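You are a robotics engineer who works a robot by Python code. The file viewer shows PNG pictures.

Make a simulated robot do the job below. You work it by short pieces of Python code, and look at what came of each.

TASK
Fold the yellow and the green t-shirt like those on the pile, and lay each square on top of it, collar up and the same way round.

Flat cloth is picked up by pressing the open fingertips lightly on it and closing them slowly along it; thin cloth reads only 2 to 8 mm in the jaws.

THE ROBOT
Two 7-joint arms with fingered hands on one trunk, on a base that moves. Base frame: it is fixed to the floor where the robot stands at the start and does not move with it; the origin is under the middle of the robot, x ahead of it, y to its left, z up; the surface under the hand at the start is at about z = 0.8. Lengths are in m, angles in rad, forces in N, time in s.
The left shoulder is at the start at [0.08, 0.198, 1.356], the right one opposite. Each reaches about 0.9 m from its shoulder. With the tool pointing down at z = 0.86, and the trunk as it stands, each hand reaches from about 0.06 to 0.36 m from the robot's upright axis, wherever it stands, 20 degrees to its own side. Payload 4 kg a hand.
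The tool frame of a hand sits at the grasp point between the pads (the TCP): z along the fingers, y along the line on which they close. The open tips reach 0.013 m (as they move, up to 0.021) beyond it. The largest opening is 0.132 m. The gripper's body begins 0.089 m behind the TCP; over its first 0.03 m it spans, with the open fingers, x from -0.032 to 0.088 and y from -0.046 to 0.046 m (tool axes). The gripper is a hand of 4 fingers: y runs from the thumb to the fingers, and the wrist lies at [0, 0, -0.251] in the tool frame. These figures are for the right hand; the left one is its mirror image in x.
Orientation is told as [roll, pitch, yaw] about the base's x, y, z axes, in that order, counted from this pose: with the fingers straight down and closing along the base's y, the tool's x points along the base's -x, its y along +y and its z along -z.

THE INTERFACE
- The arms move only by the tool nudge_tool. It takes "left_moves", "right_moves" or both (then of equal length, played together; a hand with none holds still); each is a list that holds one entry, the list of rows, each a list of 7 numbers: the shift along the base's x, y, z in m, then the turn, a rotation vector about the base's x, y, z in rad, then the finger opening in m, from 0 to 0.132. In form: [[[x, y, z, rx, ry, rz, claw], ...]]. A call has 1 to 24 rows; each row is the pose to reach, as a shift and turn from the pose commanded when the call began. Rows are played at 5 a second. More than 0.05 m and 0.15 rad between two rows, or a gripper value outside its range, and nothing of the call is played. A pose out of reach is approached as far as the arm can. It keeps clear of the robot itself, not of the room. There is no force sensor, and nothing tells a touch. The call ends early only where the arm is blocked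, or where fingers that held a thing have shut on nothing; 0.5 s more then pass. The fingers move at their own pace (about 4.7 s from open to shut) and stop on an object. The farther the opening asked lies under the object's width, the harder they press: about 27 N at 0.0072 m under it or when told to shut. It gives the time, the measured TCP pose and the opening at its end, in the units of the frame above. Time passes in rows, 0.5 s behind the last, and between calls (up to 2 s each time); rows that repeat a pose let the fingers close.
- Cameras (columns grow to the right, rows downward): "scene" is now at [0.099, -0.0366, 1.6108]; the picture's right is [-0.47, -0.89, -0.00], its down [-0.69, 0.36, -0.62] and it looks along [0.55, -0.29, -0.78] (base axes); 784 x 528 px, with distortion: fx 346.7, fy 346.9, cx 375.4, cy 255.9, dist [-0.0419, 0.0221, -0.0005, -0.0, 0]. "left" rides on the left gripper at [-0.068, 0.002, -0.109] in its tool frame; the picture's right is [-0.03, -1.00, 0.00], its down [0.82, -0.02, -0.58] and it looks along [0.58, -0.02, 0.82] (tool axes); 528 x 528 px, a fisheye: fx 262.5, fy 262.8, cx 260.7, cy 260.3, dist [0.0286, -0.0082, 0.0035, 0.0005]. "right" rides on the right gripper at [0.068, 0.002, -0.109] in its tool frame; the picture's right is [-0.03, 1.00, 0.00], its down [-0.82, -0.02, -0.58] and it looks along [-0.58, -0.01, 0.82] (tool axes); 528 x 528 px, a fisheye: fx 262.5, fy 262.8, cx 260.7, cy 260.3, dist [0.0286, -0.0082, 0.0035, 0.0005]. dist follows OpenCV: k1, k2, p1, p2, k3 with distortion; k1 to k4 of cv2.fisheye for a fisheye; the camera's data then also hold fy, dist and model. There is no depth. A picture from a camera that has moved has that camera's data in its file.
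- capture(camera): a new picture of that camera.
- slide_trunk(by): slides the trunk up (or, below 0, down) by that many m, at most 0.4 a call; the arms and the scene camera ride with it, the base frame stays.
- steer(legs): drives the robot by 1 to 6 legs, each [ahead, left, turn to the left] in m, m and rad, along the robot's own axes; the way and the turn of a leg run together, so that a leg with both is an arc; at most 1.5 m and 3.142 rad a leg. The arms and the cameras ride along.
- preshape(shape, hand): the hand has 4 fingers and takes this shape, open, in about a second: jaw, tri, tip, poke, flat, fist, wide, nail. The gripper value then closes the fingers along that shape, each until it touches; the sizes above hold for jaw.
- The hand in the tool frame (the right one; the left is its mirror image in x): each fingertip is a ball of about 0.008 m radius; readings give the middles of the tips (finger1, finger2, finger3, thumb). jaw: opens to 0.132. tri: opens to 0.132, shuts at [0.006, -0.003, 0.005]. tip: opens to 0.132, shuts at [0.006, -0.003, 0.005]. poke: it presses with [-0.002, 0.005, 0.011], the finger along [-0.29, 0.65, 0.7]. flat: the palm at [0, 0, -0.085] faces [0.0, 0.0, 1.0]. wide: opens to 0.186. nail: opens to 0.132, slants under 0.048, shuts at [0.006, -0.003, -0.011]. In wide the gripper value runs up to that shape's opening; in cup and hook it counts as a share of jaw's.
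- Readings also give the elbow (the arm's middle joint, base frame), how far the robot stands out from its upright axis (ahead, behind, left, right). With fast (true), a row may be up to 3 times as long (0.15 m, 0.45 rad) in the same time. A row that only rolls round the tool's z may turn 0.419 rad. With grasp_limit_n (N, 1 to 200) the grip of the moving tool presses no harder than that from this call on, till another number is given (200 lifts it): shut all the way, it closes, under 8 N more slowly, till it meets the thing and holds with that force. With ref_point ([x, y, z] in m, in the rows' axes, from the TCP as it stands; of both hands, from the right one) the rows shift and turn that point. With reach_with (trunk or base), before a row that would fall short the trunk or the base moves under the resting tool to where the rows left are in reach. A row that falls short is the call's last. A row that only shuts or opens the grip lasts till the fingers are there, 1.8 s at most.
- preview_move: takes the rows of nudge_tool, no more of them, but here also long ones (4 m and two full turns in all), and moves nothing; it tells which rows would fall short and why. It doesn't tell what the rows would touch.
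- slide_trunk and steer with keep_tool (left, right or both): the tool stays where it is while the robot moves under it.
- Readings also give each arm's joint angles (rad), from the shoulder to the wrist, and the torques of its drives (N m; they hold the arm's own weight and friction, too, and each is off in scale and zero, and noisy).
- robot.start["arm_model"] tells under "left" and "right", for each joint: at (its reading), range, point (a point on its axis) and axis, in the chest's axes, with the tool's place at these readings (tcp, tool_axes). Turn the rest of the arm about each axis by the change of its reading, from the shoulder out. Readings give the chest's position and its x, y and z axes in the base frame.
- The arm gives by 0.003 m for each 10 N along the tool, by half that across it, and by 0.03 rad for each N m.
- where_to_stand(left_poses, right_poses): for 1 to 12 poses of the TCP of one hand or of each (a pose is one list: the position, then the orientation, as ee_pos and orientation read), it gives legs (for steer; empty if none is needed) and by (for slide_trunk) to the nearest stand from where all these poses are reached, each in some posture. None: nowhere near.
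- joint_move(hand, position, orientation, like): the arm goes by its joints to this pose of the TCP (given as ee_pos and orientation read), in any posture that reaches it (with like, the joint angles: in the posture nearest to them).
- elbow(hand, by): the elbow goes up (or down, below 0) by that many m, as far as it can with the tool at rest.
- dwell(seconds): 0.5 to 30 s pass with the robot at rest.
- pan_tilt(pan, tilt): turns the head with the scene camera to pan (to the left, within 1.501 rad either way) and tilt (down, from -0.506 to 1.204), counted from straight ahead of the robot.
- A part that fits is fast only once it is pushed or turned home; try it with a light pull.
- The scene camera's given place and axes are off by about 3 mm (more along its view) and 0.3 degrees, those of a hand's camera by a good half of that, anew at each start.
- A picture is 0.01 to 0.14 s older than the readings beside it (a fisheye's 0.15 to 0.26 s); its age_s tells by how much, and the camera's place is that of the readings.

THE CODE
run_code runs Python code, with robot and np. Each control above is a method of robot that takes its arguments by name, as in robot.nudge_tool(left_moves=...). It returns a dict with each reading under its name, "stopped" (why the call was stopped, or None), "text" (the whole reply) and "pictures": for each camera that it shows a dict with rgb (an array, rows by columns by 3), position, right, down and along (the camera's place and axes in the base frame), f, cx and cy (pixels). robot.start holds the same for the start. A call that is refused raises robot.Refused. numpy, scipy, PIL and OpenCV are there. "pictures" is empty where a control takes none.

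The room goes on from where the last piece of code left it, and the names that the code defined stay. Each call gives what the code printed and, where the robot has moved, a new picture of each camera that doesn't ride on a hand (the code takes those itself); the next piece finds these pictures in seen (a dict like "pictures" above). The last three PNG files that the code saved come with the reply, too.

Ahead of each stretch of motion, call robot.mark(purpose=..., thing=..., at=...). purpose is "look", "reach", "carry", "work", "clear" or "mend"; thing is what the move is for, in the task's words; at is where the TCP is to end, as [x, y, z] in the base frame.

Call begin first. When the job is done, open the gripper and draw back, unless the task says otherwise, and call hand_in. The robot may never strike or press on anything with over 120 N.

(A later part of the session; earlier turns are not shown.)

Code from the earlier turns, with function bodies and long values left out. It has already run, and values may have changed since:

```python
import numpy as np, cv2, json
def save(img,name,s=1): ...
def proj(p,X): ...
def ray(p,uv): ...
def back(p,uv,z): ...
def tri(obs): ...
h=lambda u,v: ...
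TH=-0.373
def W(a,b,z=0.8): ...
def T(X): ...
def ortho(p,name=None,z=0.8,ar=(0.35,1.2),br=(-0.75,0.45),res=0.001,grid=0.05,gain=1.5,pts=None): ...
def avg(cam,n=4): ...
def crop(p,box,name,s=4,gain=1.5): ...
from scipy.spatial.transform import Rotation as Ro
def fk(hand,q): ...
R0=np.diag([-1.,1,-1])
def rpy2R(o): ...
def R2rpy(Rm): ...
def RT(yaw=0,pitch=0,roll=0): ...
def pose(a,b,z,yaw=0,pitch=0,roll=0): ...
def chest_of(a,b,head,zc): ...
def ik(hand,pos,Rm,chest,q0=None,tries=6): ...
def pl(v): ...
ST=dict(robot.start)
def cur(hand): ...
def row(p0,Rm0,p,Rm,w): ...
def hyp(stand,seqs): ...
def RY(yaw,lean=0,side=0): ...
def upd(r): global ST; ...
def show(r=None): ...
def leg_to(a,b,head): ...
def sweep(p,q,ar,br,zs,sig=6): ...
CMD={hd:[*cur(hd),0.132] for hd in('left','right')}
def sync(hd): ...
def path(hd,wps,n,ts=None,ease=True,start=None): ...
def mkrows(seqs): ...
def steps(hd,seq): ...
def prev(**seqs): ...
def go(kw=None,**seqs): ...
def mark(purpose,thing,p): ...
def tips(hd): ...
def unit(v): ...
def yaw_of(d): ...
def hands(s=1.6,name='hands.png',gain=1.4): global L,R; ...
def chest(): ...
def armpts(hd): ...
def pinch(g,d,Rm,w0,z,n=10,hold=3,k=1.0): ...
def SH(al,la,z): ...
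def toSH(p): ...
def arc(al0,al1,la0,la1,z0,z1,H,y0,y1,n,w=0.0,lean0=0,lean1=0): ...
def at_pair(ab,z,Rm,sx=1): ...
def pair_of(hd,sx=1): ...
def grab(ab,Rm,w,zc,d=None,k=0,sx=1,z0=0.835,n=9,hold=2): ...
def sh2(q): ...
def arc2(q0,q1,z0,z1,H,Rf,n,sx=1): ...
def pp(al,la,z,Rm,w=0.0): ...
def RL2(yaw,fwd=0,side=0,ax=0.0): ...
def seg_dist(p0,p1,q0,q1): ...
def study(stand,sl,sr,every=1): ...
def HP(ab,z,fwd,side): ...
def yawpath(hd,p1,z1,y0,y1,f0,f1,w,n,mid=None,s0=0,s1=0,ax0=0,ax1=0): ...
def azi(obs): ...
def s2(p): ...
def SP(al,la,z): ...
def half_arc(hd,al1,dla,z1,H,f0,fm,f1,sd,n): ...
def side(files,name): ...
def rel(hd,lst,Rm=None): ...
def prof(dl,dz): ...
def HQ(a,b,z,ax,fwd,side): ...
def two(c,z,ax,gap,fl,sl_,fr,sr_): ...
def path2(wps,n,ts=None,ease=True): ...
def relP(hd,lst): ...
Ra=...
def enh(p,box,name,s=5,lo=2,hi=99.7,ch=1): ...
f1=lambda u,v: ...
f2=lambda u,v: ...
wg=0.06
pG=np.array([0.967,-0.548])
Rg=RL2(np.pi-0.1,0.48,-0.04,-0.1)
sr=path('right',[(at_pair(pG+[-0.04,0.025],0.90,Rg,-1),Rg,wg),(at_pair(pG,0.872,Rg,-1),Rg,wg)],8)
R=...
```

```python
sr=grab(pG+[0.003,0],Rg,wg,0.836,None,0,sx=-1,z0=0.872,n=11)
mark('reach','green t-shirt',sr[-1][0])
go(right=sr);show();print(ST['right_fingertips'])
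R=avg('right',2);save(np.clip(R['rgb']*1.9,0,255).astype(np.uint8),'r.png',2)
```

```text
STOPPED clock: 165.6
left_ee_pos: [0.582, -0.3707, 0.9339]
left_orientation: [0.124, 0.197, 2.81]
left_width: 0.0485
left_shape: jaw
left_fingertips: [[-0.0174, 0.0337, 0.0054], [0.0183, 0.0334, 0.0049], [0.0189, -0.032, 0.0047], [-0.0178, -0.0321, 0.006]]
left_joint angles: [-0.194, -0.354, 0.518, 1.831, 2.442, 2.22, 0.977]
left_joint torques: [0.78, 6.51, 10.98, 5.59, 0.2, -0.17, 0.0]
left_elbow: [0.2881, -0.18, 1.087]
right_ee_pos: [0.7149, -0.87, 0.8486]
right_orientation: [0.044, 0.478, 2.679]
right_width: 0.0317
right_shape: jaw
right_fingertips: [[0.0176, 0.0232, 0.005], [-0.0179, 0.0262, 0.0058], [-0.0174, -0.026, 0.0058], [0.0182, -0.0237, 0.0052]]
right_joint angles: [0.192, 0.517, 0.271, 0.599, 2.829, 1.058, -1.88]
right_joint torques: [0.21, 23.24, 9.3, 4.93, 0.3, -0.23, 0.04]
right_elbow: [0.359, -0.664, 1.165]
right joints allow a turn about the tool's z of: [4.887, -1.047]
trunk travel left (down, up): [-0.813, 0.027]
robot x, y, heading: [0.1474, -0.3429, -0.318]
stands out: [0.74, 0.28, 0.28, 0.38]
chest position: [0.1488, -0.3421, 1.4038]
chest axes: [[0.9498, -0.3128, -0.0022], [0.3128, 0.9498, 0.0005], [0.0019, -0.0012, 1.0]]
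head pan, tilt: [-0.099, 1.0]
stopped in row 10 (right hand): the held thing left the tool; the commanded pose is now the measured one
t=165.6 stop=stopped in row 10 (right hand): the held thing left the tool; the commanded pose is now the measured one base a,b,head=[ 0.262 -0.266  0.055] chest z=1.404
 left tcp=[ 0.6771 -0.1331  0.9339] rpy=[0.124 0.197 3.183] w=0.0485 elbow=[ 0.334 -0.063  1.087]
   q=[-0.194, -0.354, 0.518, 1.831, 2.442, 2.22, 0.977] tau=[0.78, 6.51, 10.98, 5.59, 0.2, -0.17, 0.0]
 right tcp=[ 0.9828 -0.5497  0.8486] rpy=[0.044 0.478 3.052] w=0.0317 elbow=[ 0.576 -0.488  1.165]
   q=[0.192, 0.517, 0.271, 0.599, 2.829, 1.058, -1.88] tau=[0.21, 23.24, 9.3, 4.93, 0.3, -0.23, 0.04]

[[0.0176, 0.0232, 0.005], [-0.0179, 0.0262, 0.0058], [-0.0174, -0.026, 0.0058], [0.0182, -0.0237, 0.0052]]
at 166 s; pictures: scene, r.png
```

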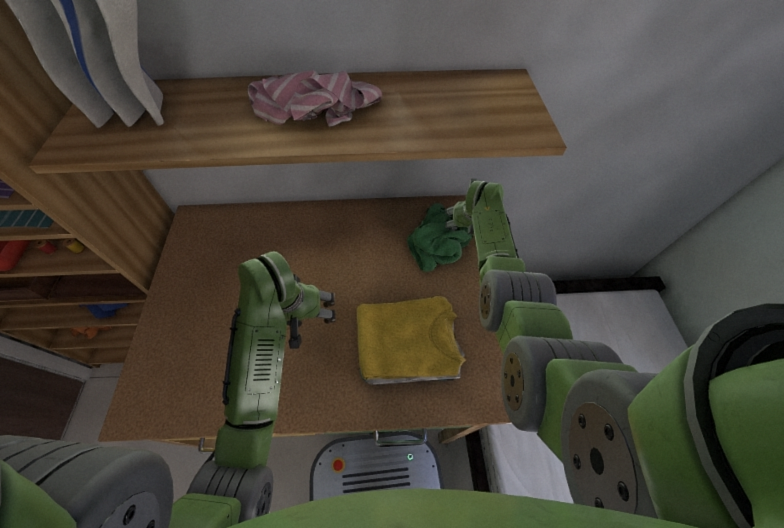

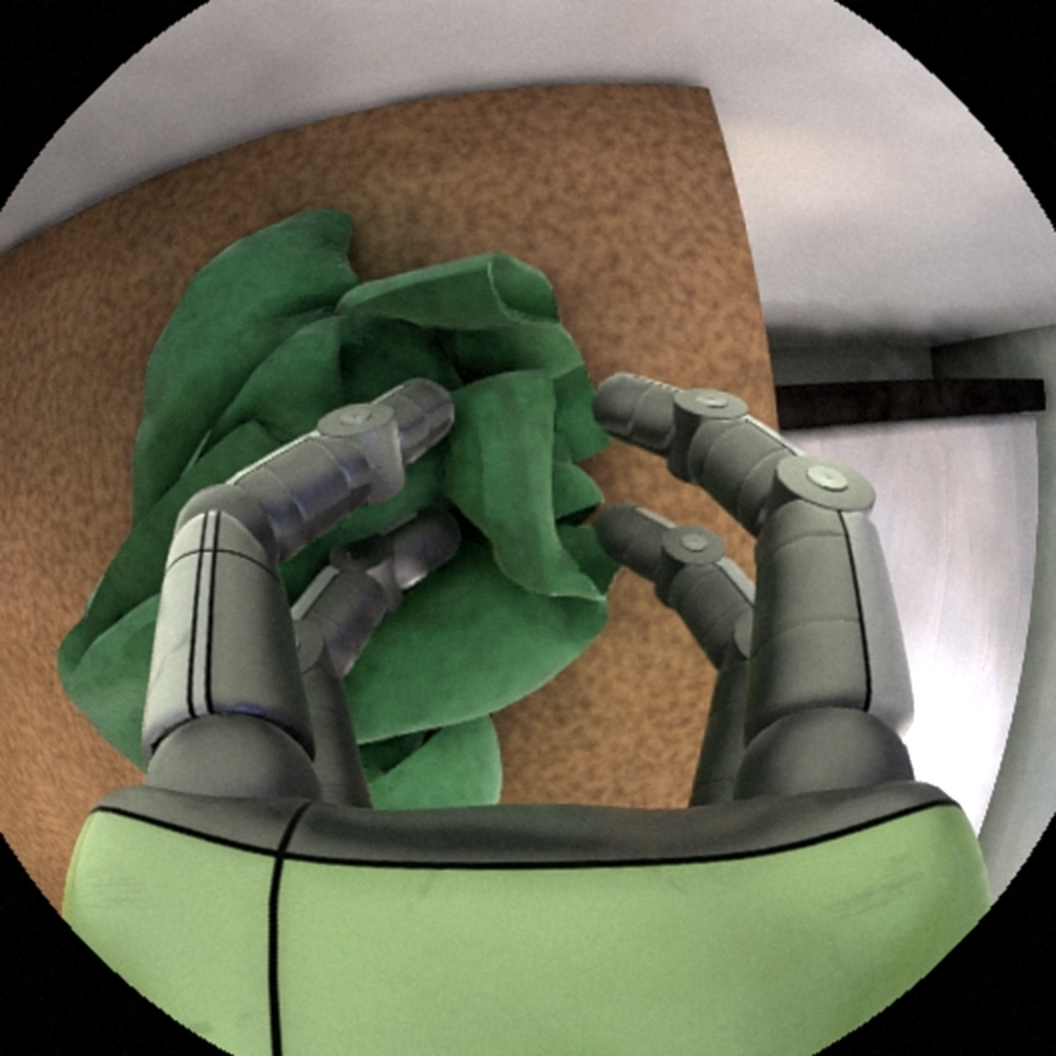

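```python
p,Rm=CMD['right'][:2]
go(right=[(p,Rm,w) for w in(0.024,0.016,0.008,0,0,0,0)]);show();print(ST['right_fingertips'])
R=avg('right',2);save(np.clip(R['rgb']*1.9,0,255).astype(np.uint8),'r.png',2)
```

```text
t=168.1 stop=None base a,b,head=[ 0.262 -0.266  0.055] chest z=1.404
 left tcp=[ 0.677  -0.133   0.9339] rpy=[0.124 0.197 3.183] w=0.0485 elbow=[ 0.334 -0.063  1.087]
   q=[-0.194, -0.354, 0.518, 1.829, 2.442, 2.22, 0.977] tau=[0.58, 6.52, 11.09, 5.54, 0.19, -0.15, -0.04]
 right tcp=[ 0.9828 -0.5494  0.8485] rpy=[0.044 0.478 3.052] w=0.0118 elbow=[ 0.576 -0.488  1.165]
   q=[0.192, 0.517, 0.271, 0.599, 2.829, 1.056, -1.88] tau=[0.36, 24.05, 9.07, 4.57, 0.15, -0.32, 0.07]

[[0.0185, 0.0029, -0.0005], [-0.0178, 0.007, 0.002], [-0.0177, -0.0092, 0.002], [0.0176, -0.0062, 0.0019]]
at 168 s; pictures: scene, r.png
```

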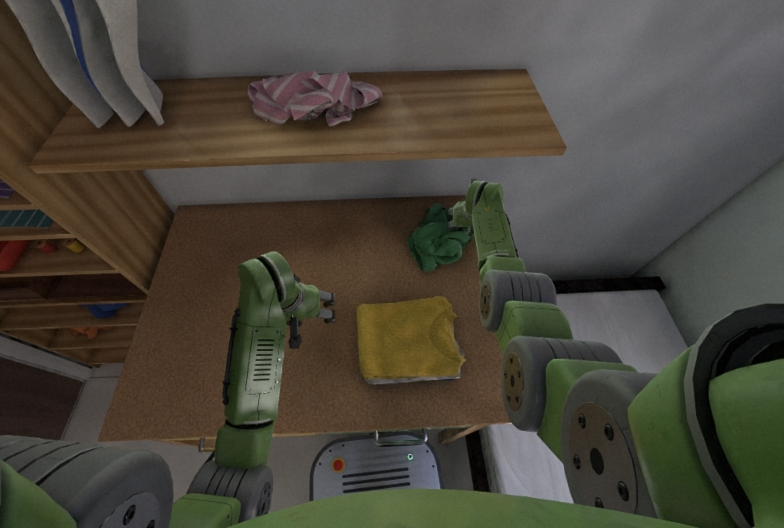

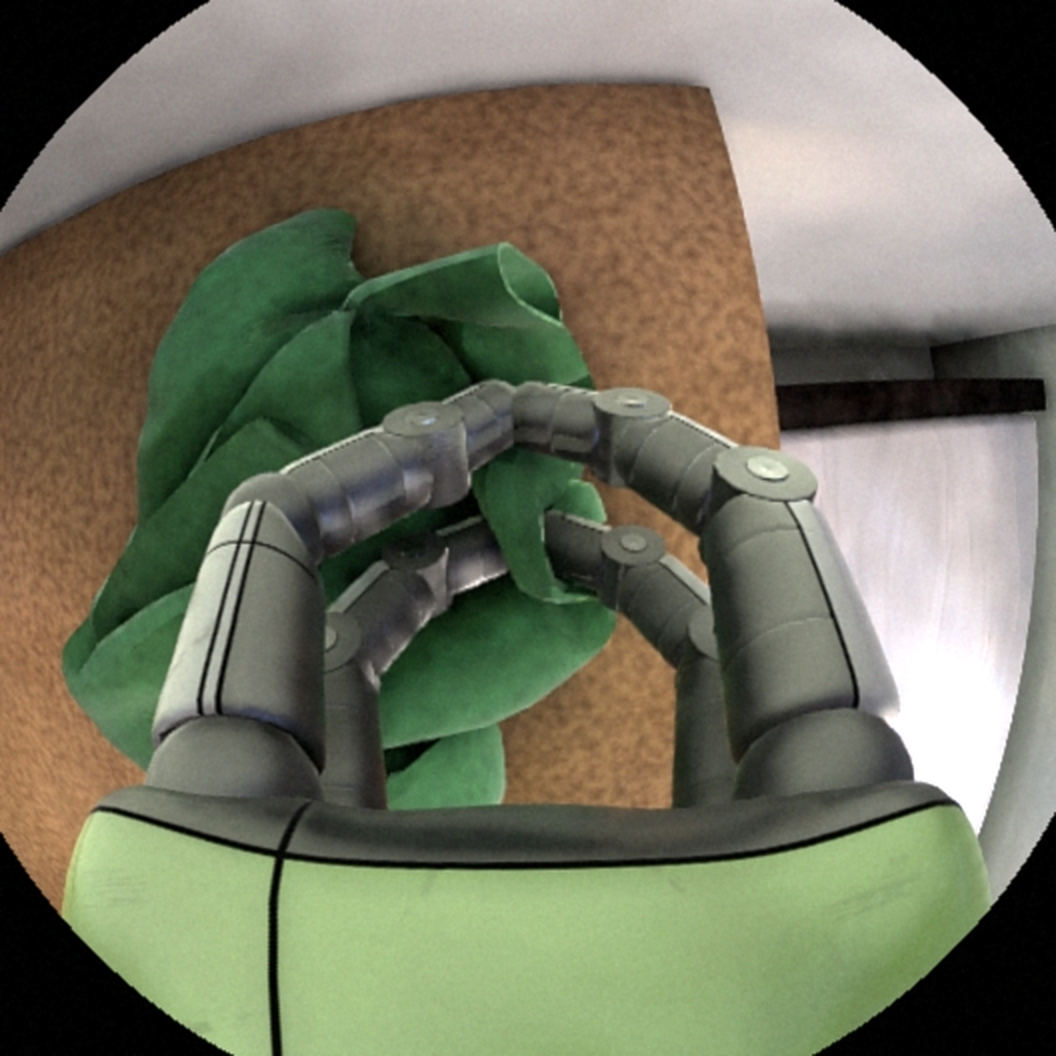

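```python
sr=path('right',[(W(0.965,-0.51,0.895),RL2(np.pi-0.05,0.55,-0.08,0),0),(W(0.94,-0.37,0.915),RL2(np.pi+0.1,0.6,0,0),0),(W(0.92,-0.15,0.915),RL2(np.pi+0.3,0.6,0.15,0),0)],18)
sl=path('left',[(W(0.60,0.02,0.98),RL2(np.pi,0.3,0.1,0),0.05)],18)
for p,Rm,w in sr[::3]: print(np.round(T(p-Rm[:,2]*0.251),3),end=' ')
if prev(left=sl,right=sr):
    mark('carry','green t-shirt',sr[-1][0])
    go(left=sl,right=sr);show();hands(gain=1.7)
```

```text
[ 0.861 -0.522  1.081] [ 0.832 -0.487  1.109] [ 0.81  -0.421  1.121] [ 0.794 -0.342  1.122] [ 0.784 -0.269  1.121] [ 0.78  -0.212  1.12 ] {'left': (np.float64(0.013), 0.017), 'right': (np.float64(0.032), 0.032)} every row is in reach
left off by [ 0.0265 -0.0524 -0.0156]
right off by [ 0.0123 -0.151   0.0008]
STOPPED clock: 170.8
left_ee_pos: [0.5716, -0.2585, 0.9644]
left_orientation: [-0.021, 0.265, 2.772]
left_width: 0.0485
left_shape: jaw
left_fingertips: [[-0.0174, 0.0337, 0.0054], [0.0183, 0.0334, 0.0049], [0.0189, -0.032, 0.0047], [-0.0178, -0.0321, 0.006]]
left_joint angles: [0.047, -0.593, 0.606, 2.044, 2.342, 2.243, 0.674]
left_joint torques: [0.16, 3.7, 10.21, 5.12, 0.01, -0.16, -0.04]
left_elbow: [0.23, -0.163, 1.097]
right_ee_pos: [0.7585, -0.62, 0.9158]
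right_orientation: [0.059, 0.606, 2.948]
right_width: 0.0
right_shape: jaw
right_fingertips: [[0.0181, 0.0061, 0.0072], [-0.0177, 0.0138, 0.005], [-0.0174, -0.0154, 0.0053], [0.0185, -0.0061, 0.0069]]
right_joint angles: [-0.264, 0.117, 0.559, 0.995, 2.632, 1.271, -1.735]
right_joint torques: [1.21, 18.93, 9.23, 5.48, 0.05, -0.54, 0.01]
right_elbow: [0.313, -0.561, 1.129]
left joints allow a turn about the tool's z of: [3.84, -2.443]
right joints allow a turn about the tool's z of: [4.712, -1.222]
trunk travel left (down, up): [-0.813, 0.027]
robot x, y, heading: [0.1474, -0.3429, -0.318]
stands out: [0.7, 0.28, 0.28, 0.28]
chest position: [0.1484, -0.3401, 1.4038]
chest axes: [[0.9498, -0.3129, -0.0015], [0.3129, 0.9498, -0.0008], [0.0016, 0.0003, 1.0]]
head pan, tilt: [-0.099, 1.0]
stopped in row 12 (right hand): the held thing left the tool; the commanded pose is now the measured one
t=170.8 stop=stopped in row 12 (right hand): the held thing left the tool; the commanded pose is now the measured one base a,b,head=[ 0.262 -0.266  0.055] chest z=1.404
 left tcp=[ 0.6265 -0.0324  0.9644] rpy=[-0.021  0.265  3.145] w=0.0485 elbow=[ 0.274 -0.068  1.097]
   q=[0.047, -0.593, 0.606, 2.044, 2.342, 2.243, 0.674] tau=[0.16, 3.7, 10.21, 5.12, 0.01, -0.16, -0.04]
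 right tcp=[ 0.9323 -0.301   0.9158] rpy=[0.059 0.606 3.321] w=0.0000 elbow=[ 0.496 -0.408  1.129]
   q=[-0.264, 0.117, 0.559, 0.995, 2.632, 1.271, -1.735] tau=[1.21, 18.93, 9.23, 5.48, 0.05, -0.54, 0.01]
at 172 s; pictures: scene, hands.png
```

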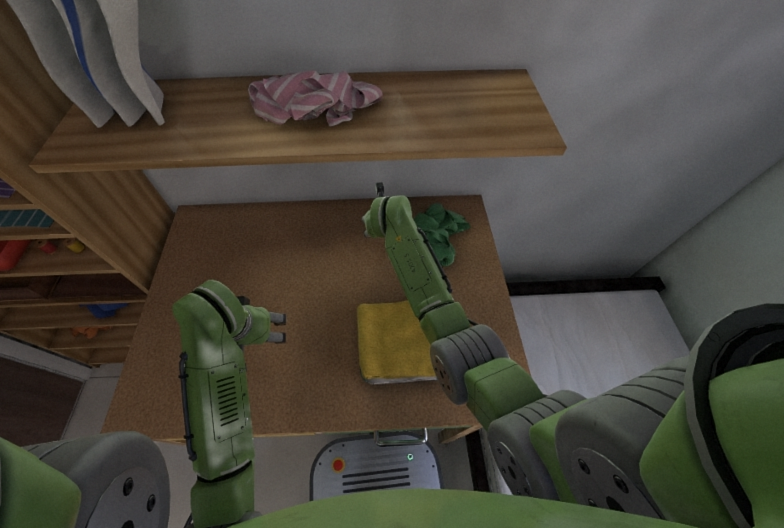

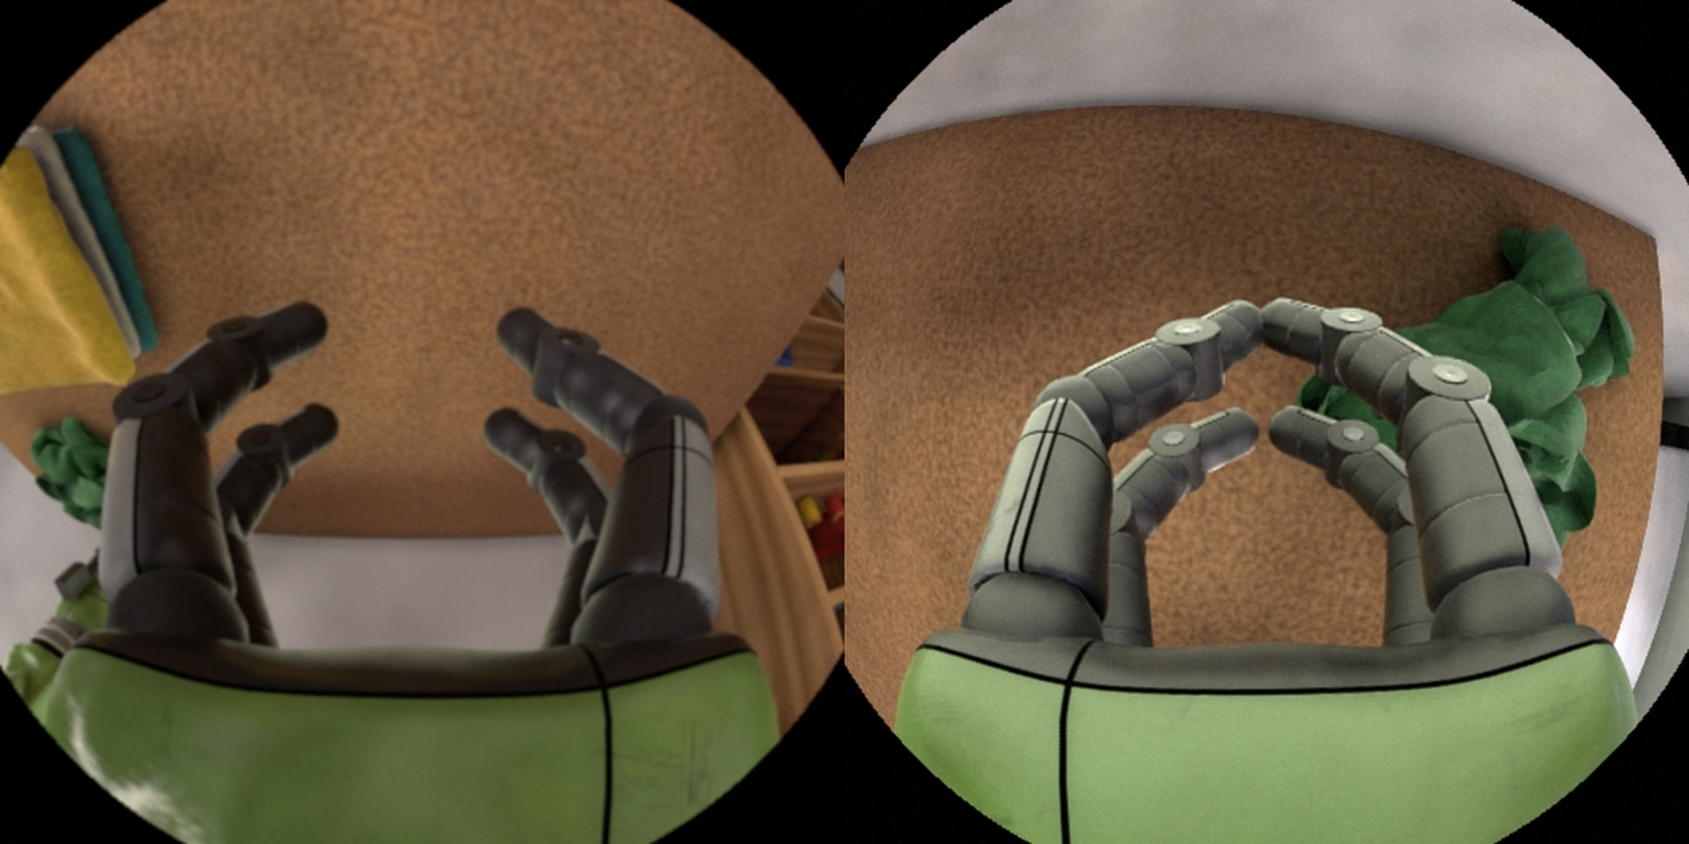

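```python
CMD['right'][2]=0.0
Rg=RL2(np.pi,0.5,0,0)
sr=path('right',[(W(0.905,-0.42,0.93),Rg,0.07)],11)
sr=[(p,Rm,0.07) for p,Rm,w in sr]
if prev(right=sr):
    mark('mend','green t-shirt',sr[-1][0])
    Ra=avg('right',3)
    go(right=sr);show()
    R=avg('right',8);S=avg('scene',4)
    enh(R,(110,50,430,330),'c1.png',3.6);enh(Ra,(270,120,520,360),'c2.png',3.6)
```

```text
{'right': (np.float64(0.014), 0.022)} every row is in reach
t=174.8 stop=None base a,b,head=[ 0.262 -0.266  0.055] chest z=1.404
 left tcp=[ 0.6268 -0.0333  0.9644] rpy=[-0.023  0.264  3.145] w=0.0485 elbow=[ 0.275 -0.068  1.097]
   q=[0.045, -0.592, 0.606, 2.042, 2.34, 2.243, 0.674] tau=[0.65, 3.59, 10.22, 5.34, 0.03, -0.22, -0.04]
 right tcp=[ 0.9052 -0.4206  0.9298] rpy=[0.    0.499 3.143] w=0.0696 elbow=[ 0.478 -0.447  1.126]
   q=[-0.028, -0.026, 0.691, 1.107, 2.66, 1.511, -1.927] tau=[0.31, 17.11, 9.41, 5.45, 0.02, -0.29, 0.07]
at 175 s; pictures: scene, c1.png, c2.png
```

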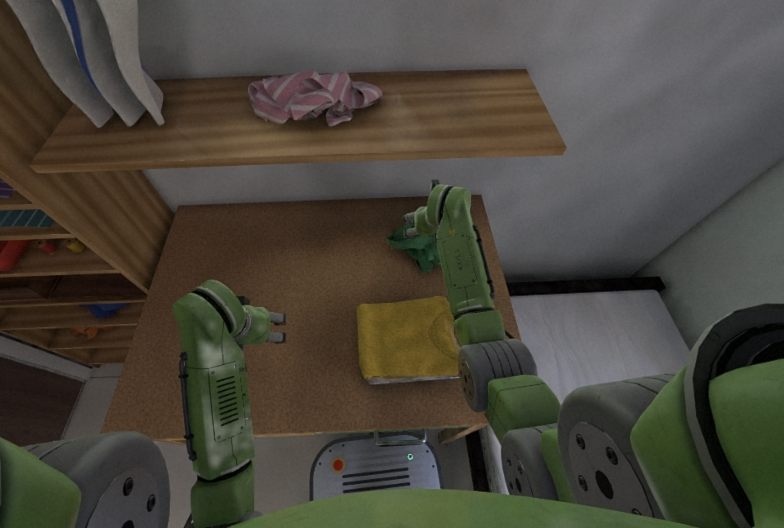

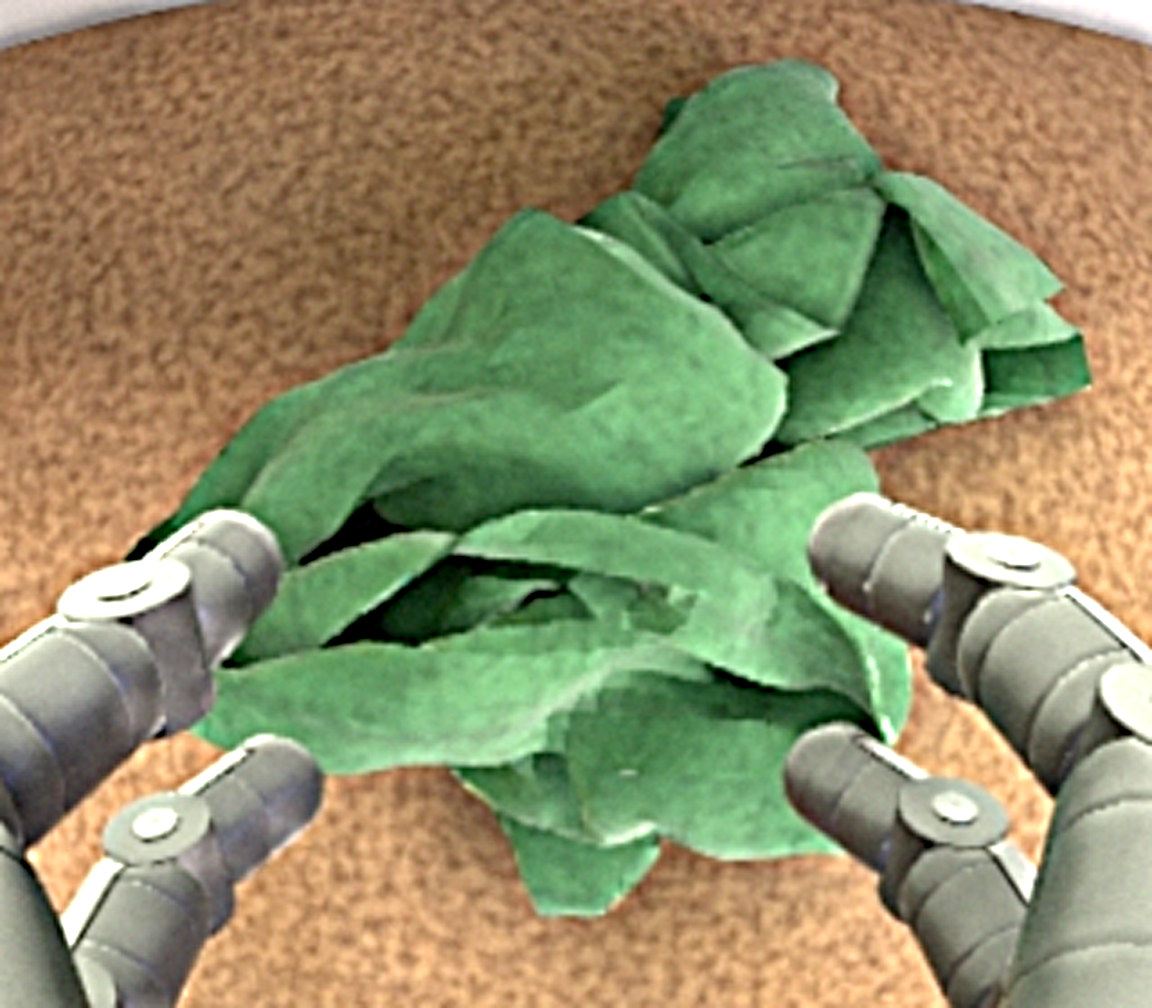

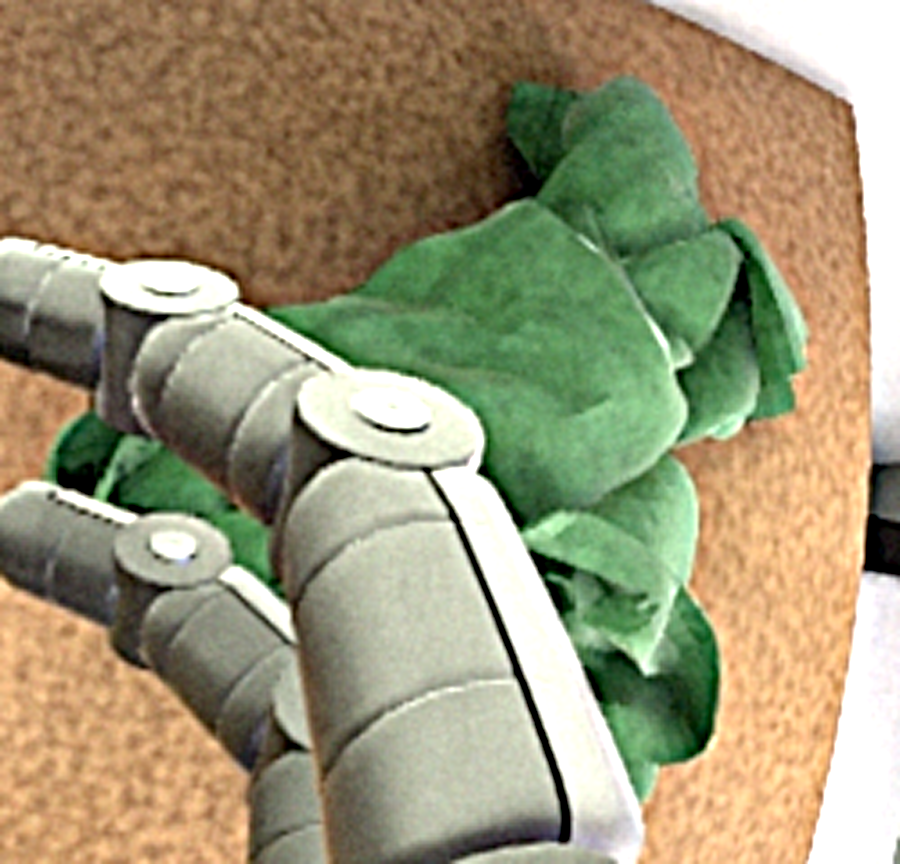

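```python
ortho(R,'a.png',z=0.83,ar=(0.82,1.1),br=(-0.62,-0.28),res=0.0005,grid=0.02,gain=2)
ortho(S,'b.png',z=0.83,ar=(0.82,1.1),br=(-0.62,-0.28),res=0.0005,grid=0.02,gain=2.2);side(['a.png','b.png'],'o1.png')
```

```text
at 175 s; pictures: o1.png
```

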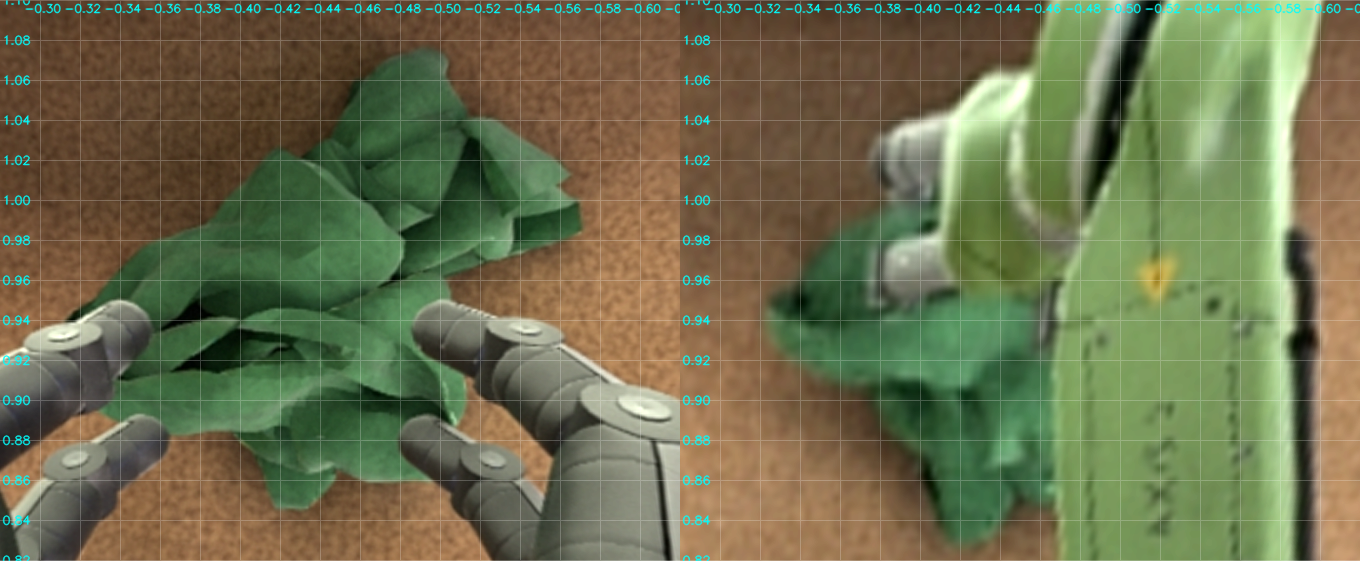

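```python
Rg=RL2(np.pi/2+0.05,0.32,0,0);wg=0.07
s1=path('right',[(W(0.893,-0.39,0.905),Rg,wg)],12)
s2_=[(W(*q),Rg,wg) for q in[(0.897,-0.388,0.885),(0.902,-0.386,0.862),(0.906,-0.385,0.845),(0.908,-0.385,0.835)]]
for p,Rm,w in (s1+s2_)[::3]: print(np.round(T(p-Rm[:,2]*0.251),3),end=' ')
if prev(right=s1+s2_):
    mark('reach','green t-shirt',s2_[-1][0])
    go(right=s1+s2_);show()
    R=avg('right',2);save(np.clip(R['rgb']*1.9,0,255).astype(np.uint8),'r.png',2)
```

```text
[ 0.786 -0.417  1.15 ] [ 0.792 -0.404  1.149] [ 0.803 -0.393  1.147] [ 0.811 -0.39   1.145] [ 0.818 -0.388  1.123] [ 0.829 -0.385  1.073] {'right': (np.float64(0.024), 0.163)} every row is in reach
Traceback (most recent call last):
  File "code76", line 8, in <module>
    go(right=s1+s2_);show()
    ~~^^^^^^^^^^^^^^
  File "code10", line 36, in go
    r=upd(robot.nudge_tool(**mkrows(part),**(kw or {})))
          ~~~~~~~~~~~~~~~~^^^^^^^^^^^^^^^^^^^^^^^^^^^^^
Refused: row 5 steps farther than a row can; nothing moved
at 175 s; pictures: scene
```

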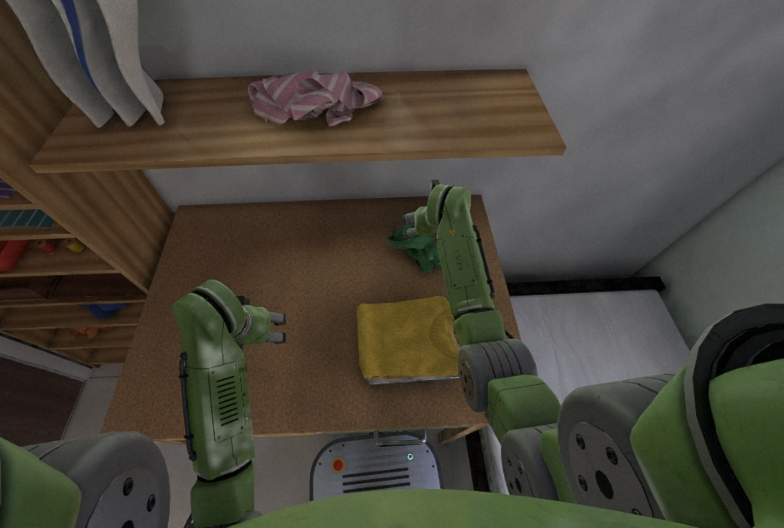

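```python
s1=path('right',[(W(0.89,-0.39,0.905),Rg,wg)],14)
if prev(right=s1+s2_):
    mark('reach','green t-shirt',s2_[-1][0])
    go(right=s1+s2_);show()
    R=avg('right',2);save(np.clip(R['rgb']*1.9,0,255).astype(np.uint8),'r.png',2)
```

```text
{'right': (np.float64(0.024), 0.14)} every row is in reach
t=178.8 stop=None base a,b,head=[ 0.262 -0.266  0.055] chest z=1.404
 left tcp=[ 0.6266 -0.0332  0.9645] rpy=[-0.023  0.264  3.145] w=0.0485 elbow=[ 0.274 -0.068  1.097]
   q=[0.045, -0.593, 0.606, 2.044, 2.34, 2.243, 0.674] tau=[0.66, 4.32, 9.96, 5.38, 0.09, -0.25, -0.02]
 right tcp=[ 0.9086 -0.3855  0.8353] rpy=[-0.32   0.016  1.621] w=0.0696 elbow=[ 0.529 -0.431  1.131]
   q=[-0.093, 0.305, 0.34, 0.86, 2.693, 1.403, -0.295] tau=[0.17, 19.59, 9.11, 5.09, 0.02, -0.11, 0.12]
at 179 s; pictures: scene, r.png
```

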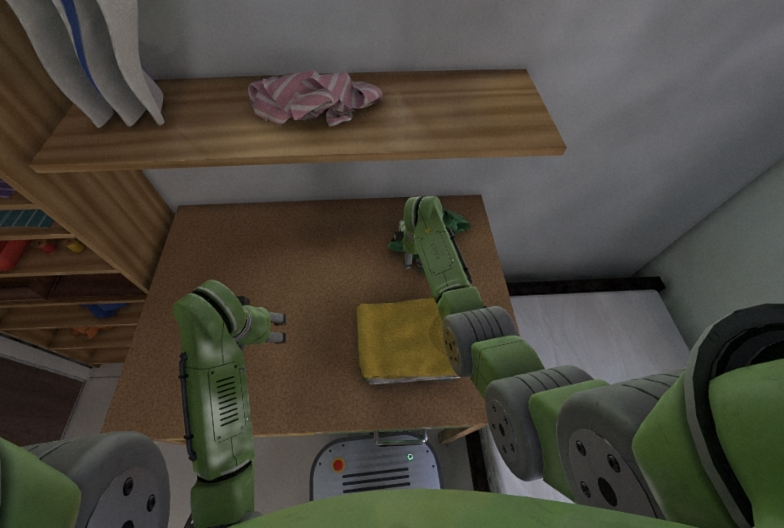

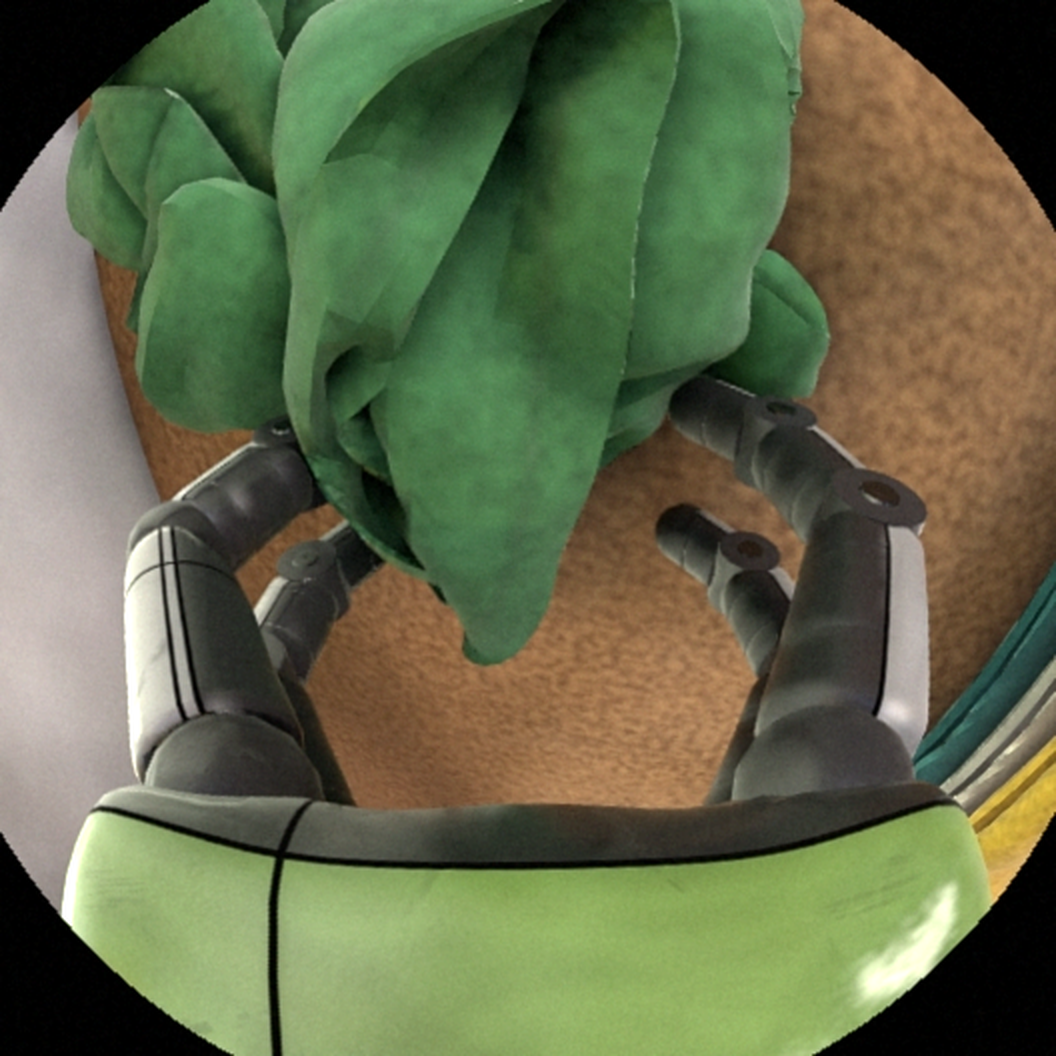

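```python
p=T(CMD['right'][0])
sr=[(W(p[0]+0.002*s,p[1]-0.02*min(1,2*s),p[2]),Rg,wg*(1-s)) for s in np.linspace(1/12,1,12)]
sr+=[sr[-1]]*2
ok=go(right=sr)
if not ok: go(right=[(CMD['right'][0],CMD['right'][1],0.0)]*5)
show();print(ST['right_fingertips'])
R=avg('right',2);save(np.clip(R['rgb']*1.9,0,255).astype(np.uint8),'r.png',1.6)
```

```text
t=182.5 stop=None base a,b,head=[ 0.262 -0.266  0.055] chest z=1.404
 left tcp=[ 0.6266 -0.033   0.9644] rpy=[-0.023  0.264  3.145] w=0.0485 elbow=[ 0.274 -0.068  1.097]
   q=[0.045, -0.593, 0.606, 2.042, 2.34, 2.243, 0.674] tau=[0.59, 3.83, 10.01, 5.51, 0.1, -0.27, -0.02]
 right tcp=[ 0.9101 -0.4059  0.8351] rpy=[-0.321  0.014  1.621] w=0.0175 elbow=[ 0.529 -0.438  1.13 ]
   q=[-0.049, 0.298, 0.344, 0.864, 2.709, 1.401, -0.34] tau=[0.66, 19.69, 8.54, 4.63, -0.07, -0.11, 0.02]

[[0.018, 0.0104, 0.0016], [-0.018, 0.0076, 0.0012], [-0.0186, -0.0086, 0.0015], [0.0174, -0.0123, 0.0033]]
at 183 s; pictures: scene, r.png
```

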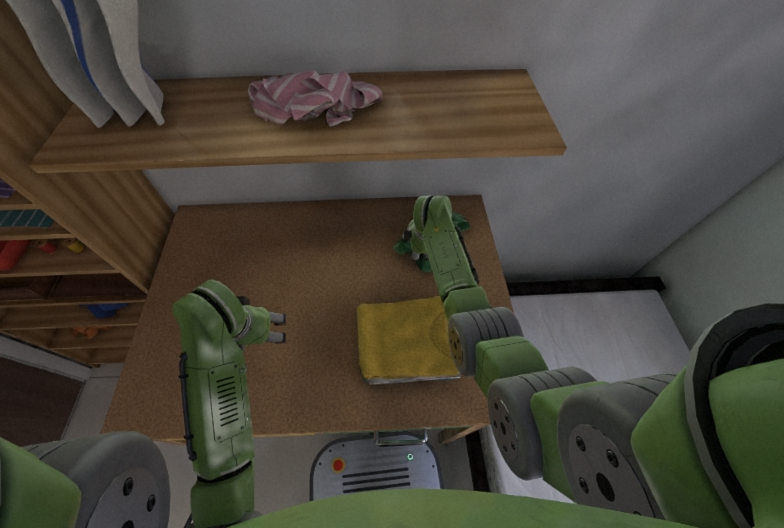

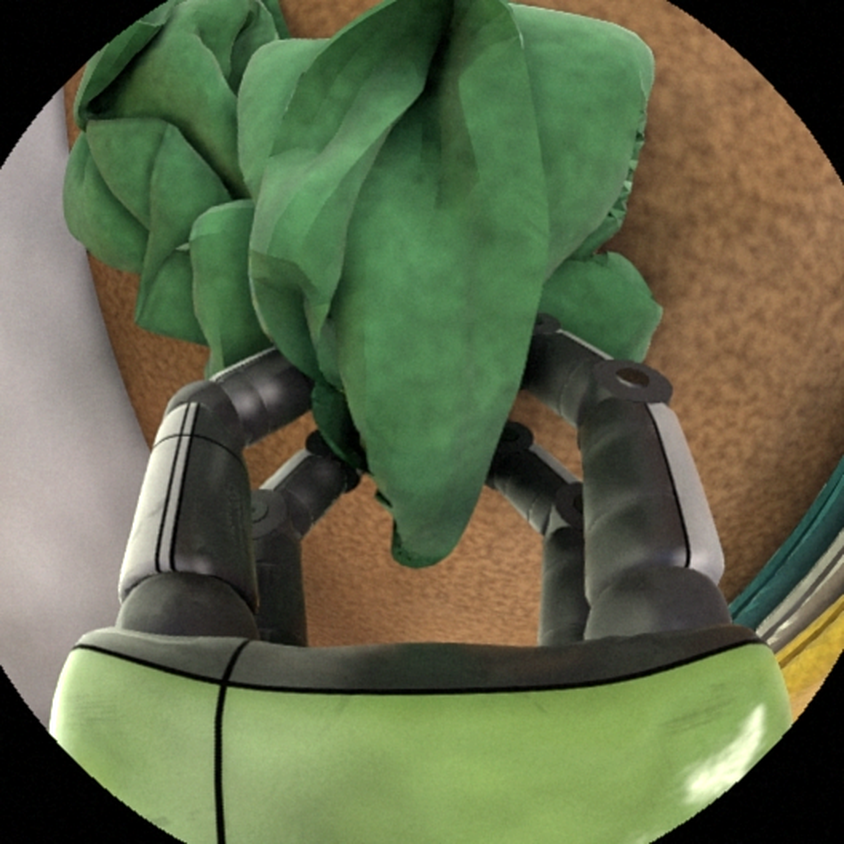

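```python
sr=path('right',[(W(0.925,-0.36,0.895),RL2(np.pi/2+0.1,0.5,0.03,0),0),(W(0.93,-0.25,0.915),RL2(np.pi/2+0.15,0.58,0.1,0),0),(W(0.92,-0.13,0.92),RL2(np.pi/2+0.2,0.58,0.2,0),0)],15)
for p,Rm,w in sr[::3]: print(np.round(T(p-Rm[:,2]*0.251),3),end=' ')
if prev(right=sr):
    mark('carry','green t-shirt',W(0.92,0.08,0.92))
    if go(right=sr):
        r=upd(robot.steer(legs=[leg_to(0.24,-0.04,0.05)]))
        for hd in CMD: sync(hd)
    show();hands(gain=1.8)
```

```text
[ 0.828 -0.402  1.082] [ 0.812 -0.379  1.111] [ 0.799 -0.326  1.123] [ 0.792 -0.254  1.125] [ 0.787 -0.201  1.126] {'right': (np.float64(0.03), 0.047)} every row is in reach
t=189.1 stop=None base a,b,head=[ 0.236 -0.031  0.045] chest z=1.404
 left tcp=[0.6053 0.1942 0.9641] rpy=[-0.021  0.264  3.138] w=0.0485 elbow=[0.253 0.16  1.097]
   q=[0.045, -0.593, 0.606, 2.044, 2.34, 2.243, 0.674] tau=[0.16, 4.43, 10.0, 5.38, -0.04, -0.15, -0.01]
 right tcp=[0.8984 0.0938 0.9199] rpy=[-0.604 -0.073  1.785] w=0.0144 elbow=[ 0.502 -0.118  1.15 ]
   q=[-0.518, 0.417, 0.316, 0.883, 2.649, 1.203, 0.086] tau=[1.35, 23.22, 9.71, 5.42, 0.02, -0.55, 0.04]
at 189 s; pictures: scene, hands.png
```

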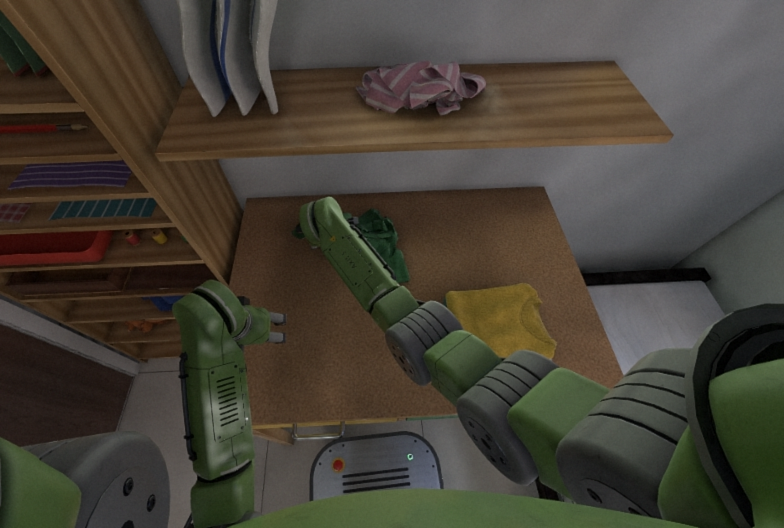

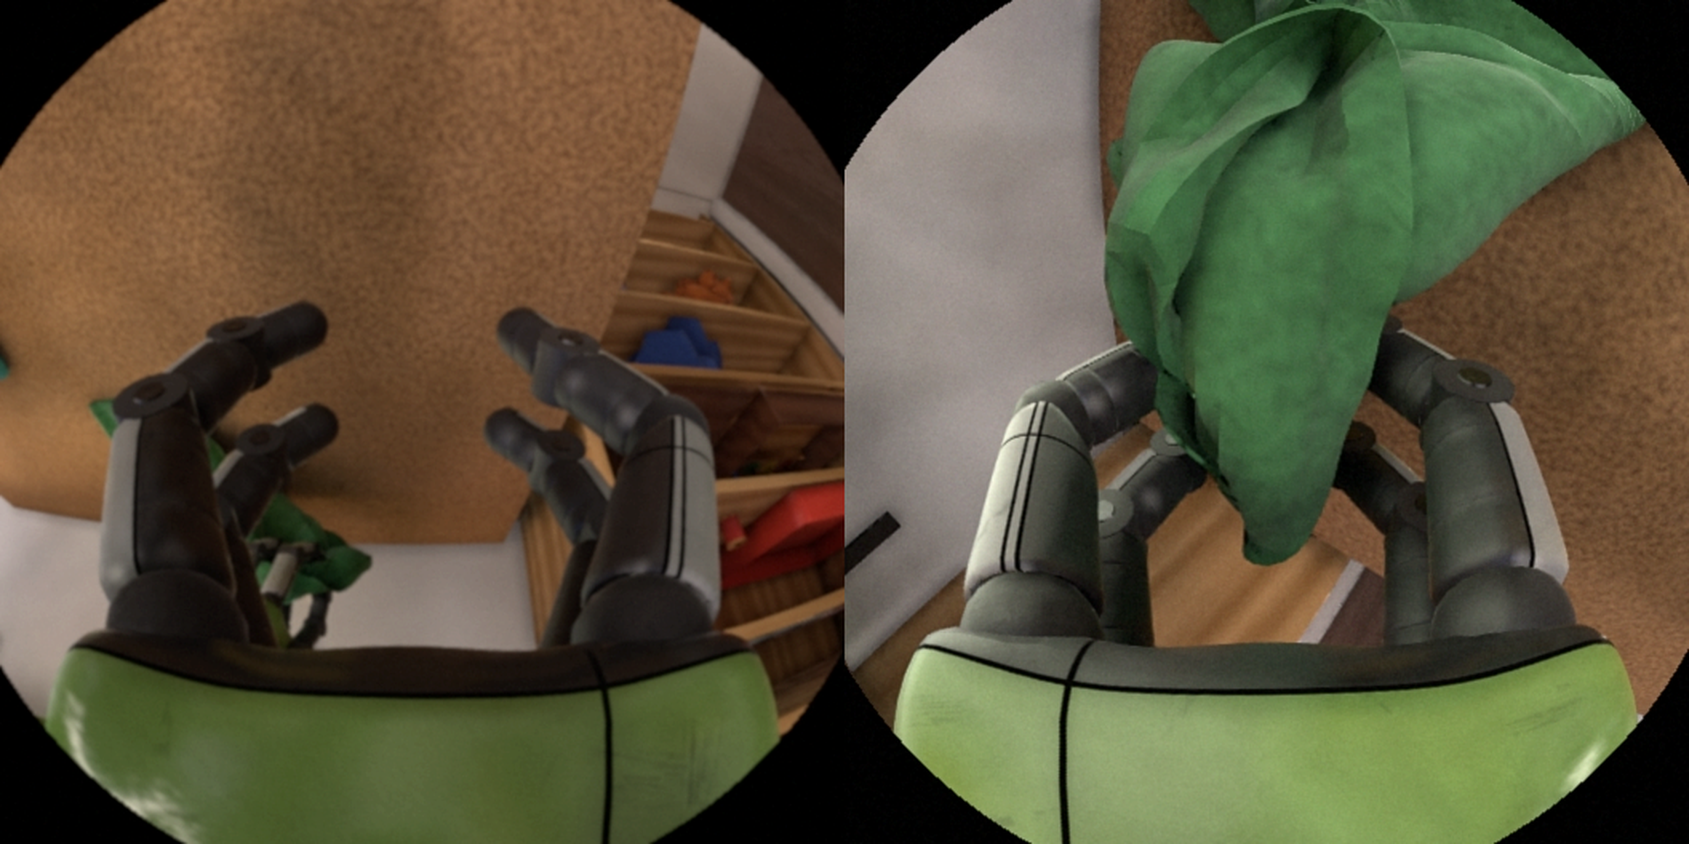

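```python
mark('carry','green t-shirt',W(0.66,0.0,1.33))
r=upd(robot.steer(legs=[leg_to(0.10,-0.02,0.0)]))
for hd in CMD: sync(hd)
show()
def RD(az,lean,spin):
    "fingers leaned from straight down toward azimuth az (table frame); spin is the yaw before leaning"
    return (Ro.from_euler('z',TH+az)*Ro.from_euler('y',-lean)*Ro.from_euler('z',spin-az)).as_matrix()@R0
sr=path('right',[(W(0.73,0.05,1.03),RD(0.4,0.75,1.75),0),(W(0.69,0.02,1.19),RD(0.5,0.95,1.75),0),(W(0.67,0.0,1.34),RD(0.6,1.1,1.75),0)],16)
for p,Rm,w in sr[::3]: print(np.round(T(p-Rm[:,2]*0.251),3),end=' ')
if prev(right=sr):
    go(right=sr);show();hands(gain=1.8)
    S=avg('scene');enh(S,(250,100,520,400),'c1.png',3.5)
```

```text
t=191.3 stop=None base a,b,head=[ 0.103 -0.024  0.004] chest z=1.404
 left tcp=[0.4803 0.1871 0.9646] rpy=[-0.021  0.265  3.094] w=0.0485 elbow=[0.128 0.17  1.097]
   q=[0.045, -0.592, 0.606, 2.04, 2.34, 2.243, 0.674] tau=[0.3, 3.76, 10.39, 5.48, 0.03, -0.16, -0.06]
 right tcp=[0.7684 0.074  0.9205] rpy=[-0.606 -0.075  1.741] w=0.0143 elbow=[ 0.365 -0.119  1.15 ]
   q=[-0.517, 0.421, 0.312, 0.88, 2.651, 1.199, 0.086] tau=[1.22, 23.5, 10.06, 6.11, -0.02, -0.55, 0.07]

[0.622 0.028 1.138] [ 0.587 -0.003  1.19 ] [ 0.546 -0.041  1.261] [ 0.511 -0.078  1.337] [ 0.493 -0.108  1.407] [ 0.485 -0.126  1.454] {'right': (np.float64(0.035), 0.045)} every row is in reach
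t=196.2 stop=None base a,b,head=[ 0.104 -0.024  0.004] chest z=1.404
 left tcp=[0.4817 0.1864 0.9644] rpy=[-0.023  0.263  3.092] w=0.0485 elbow=[0.128 0.17  1.097]
   q=[0.045, -0.592, 0.606, 2.042, 2.34, 2.244, 0.674] tau=[0.73, 3.63, 10.19, 5.52, 0.14, -0.23, -0.07]
 right tcp=[ 0.6708 -0.      1.3388] rpy=[-1.063 -0.373  1.97 ] w=0.0135 elbow=[ 0.339 -0.173  1.186]
   q=[-0.305, -0.007, 1.07, 1.682, 2.719, 2.035, -0.372] tau=[-0.04, 15.83, 8.65, 2.93, 0.35, -0.75, 0.07]
at 201 s; pictures: scene, hands.png, c1.png
```

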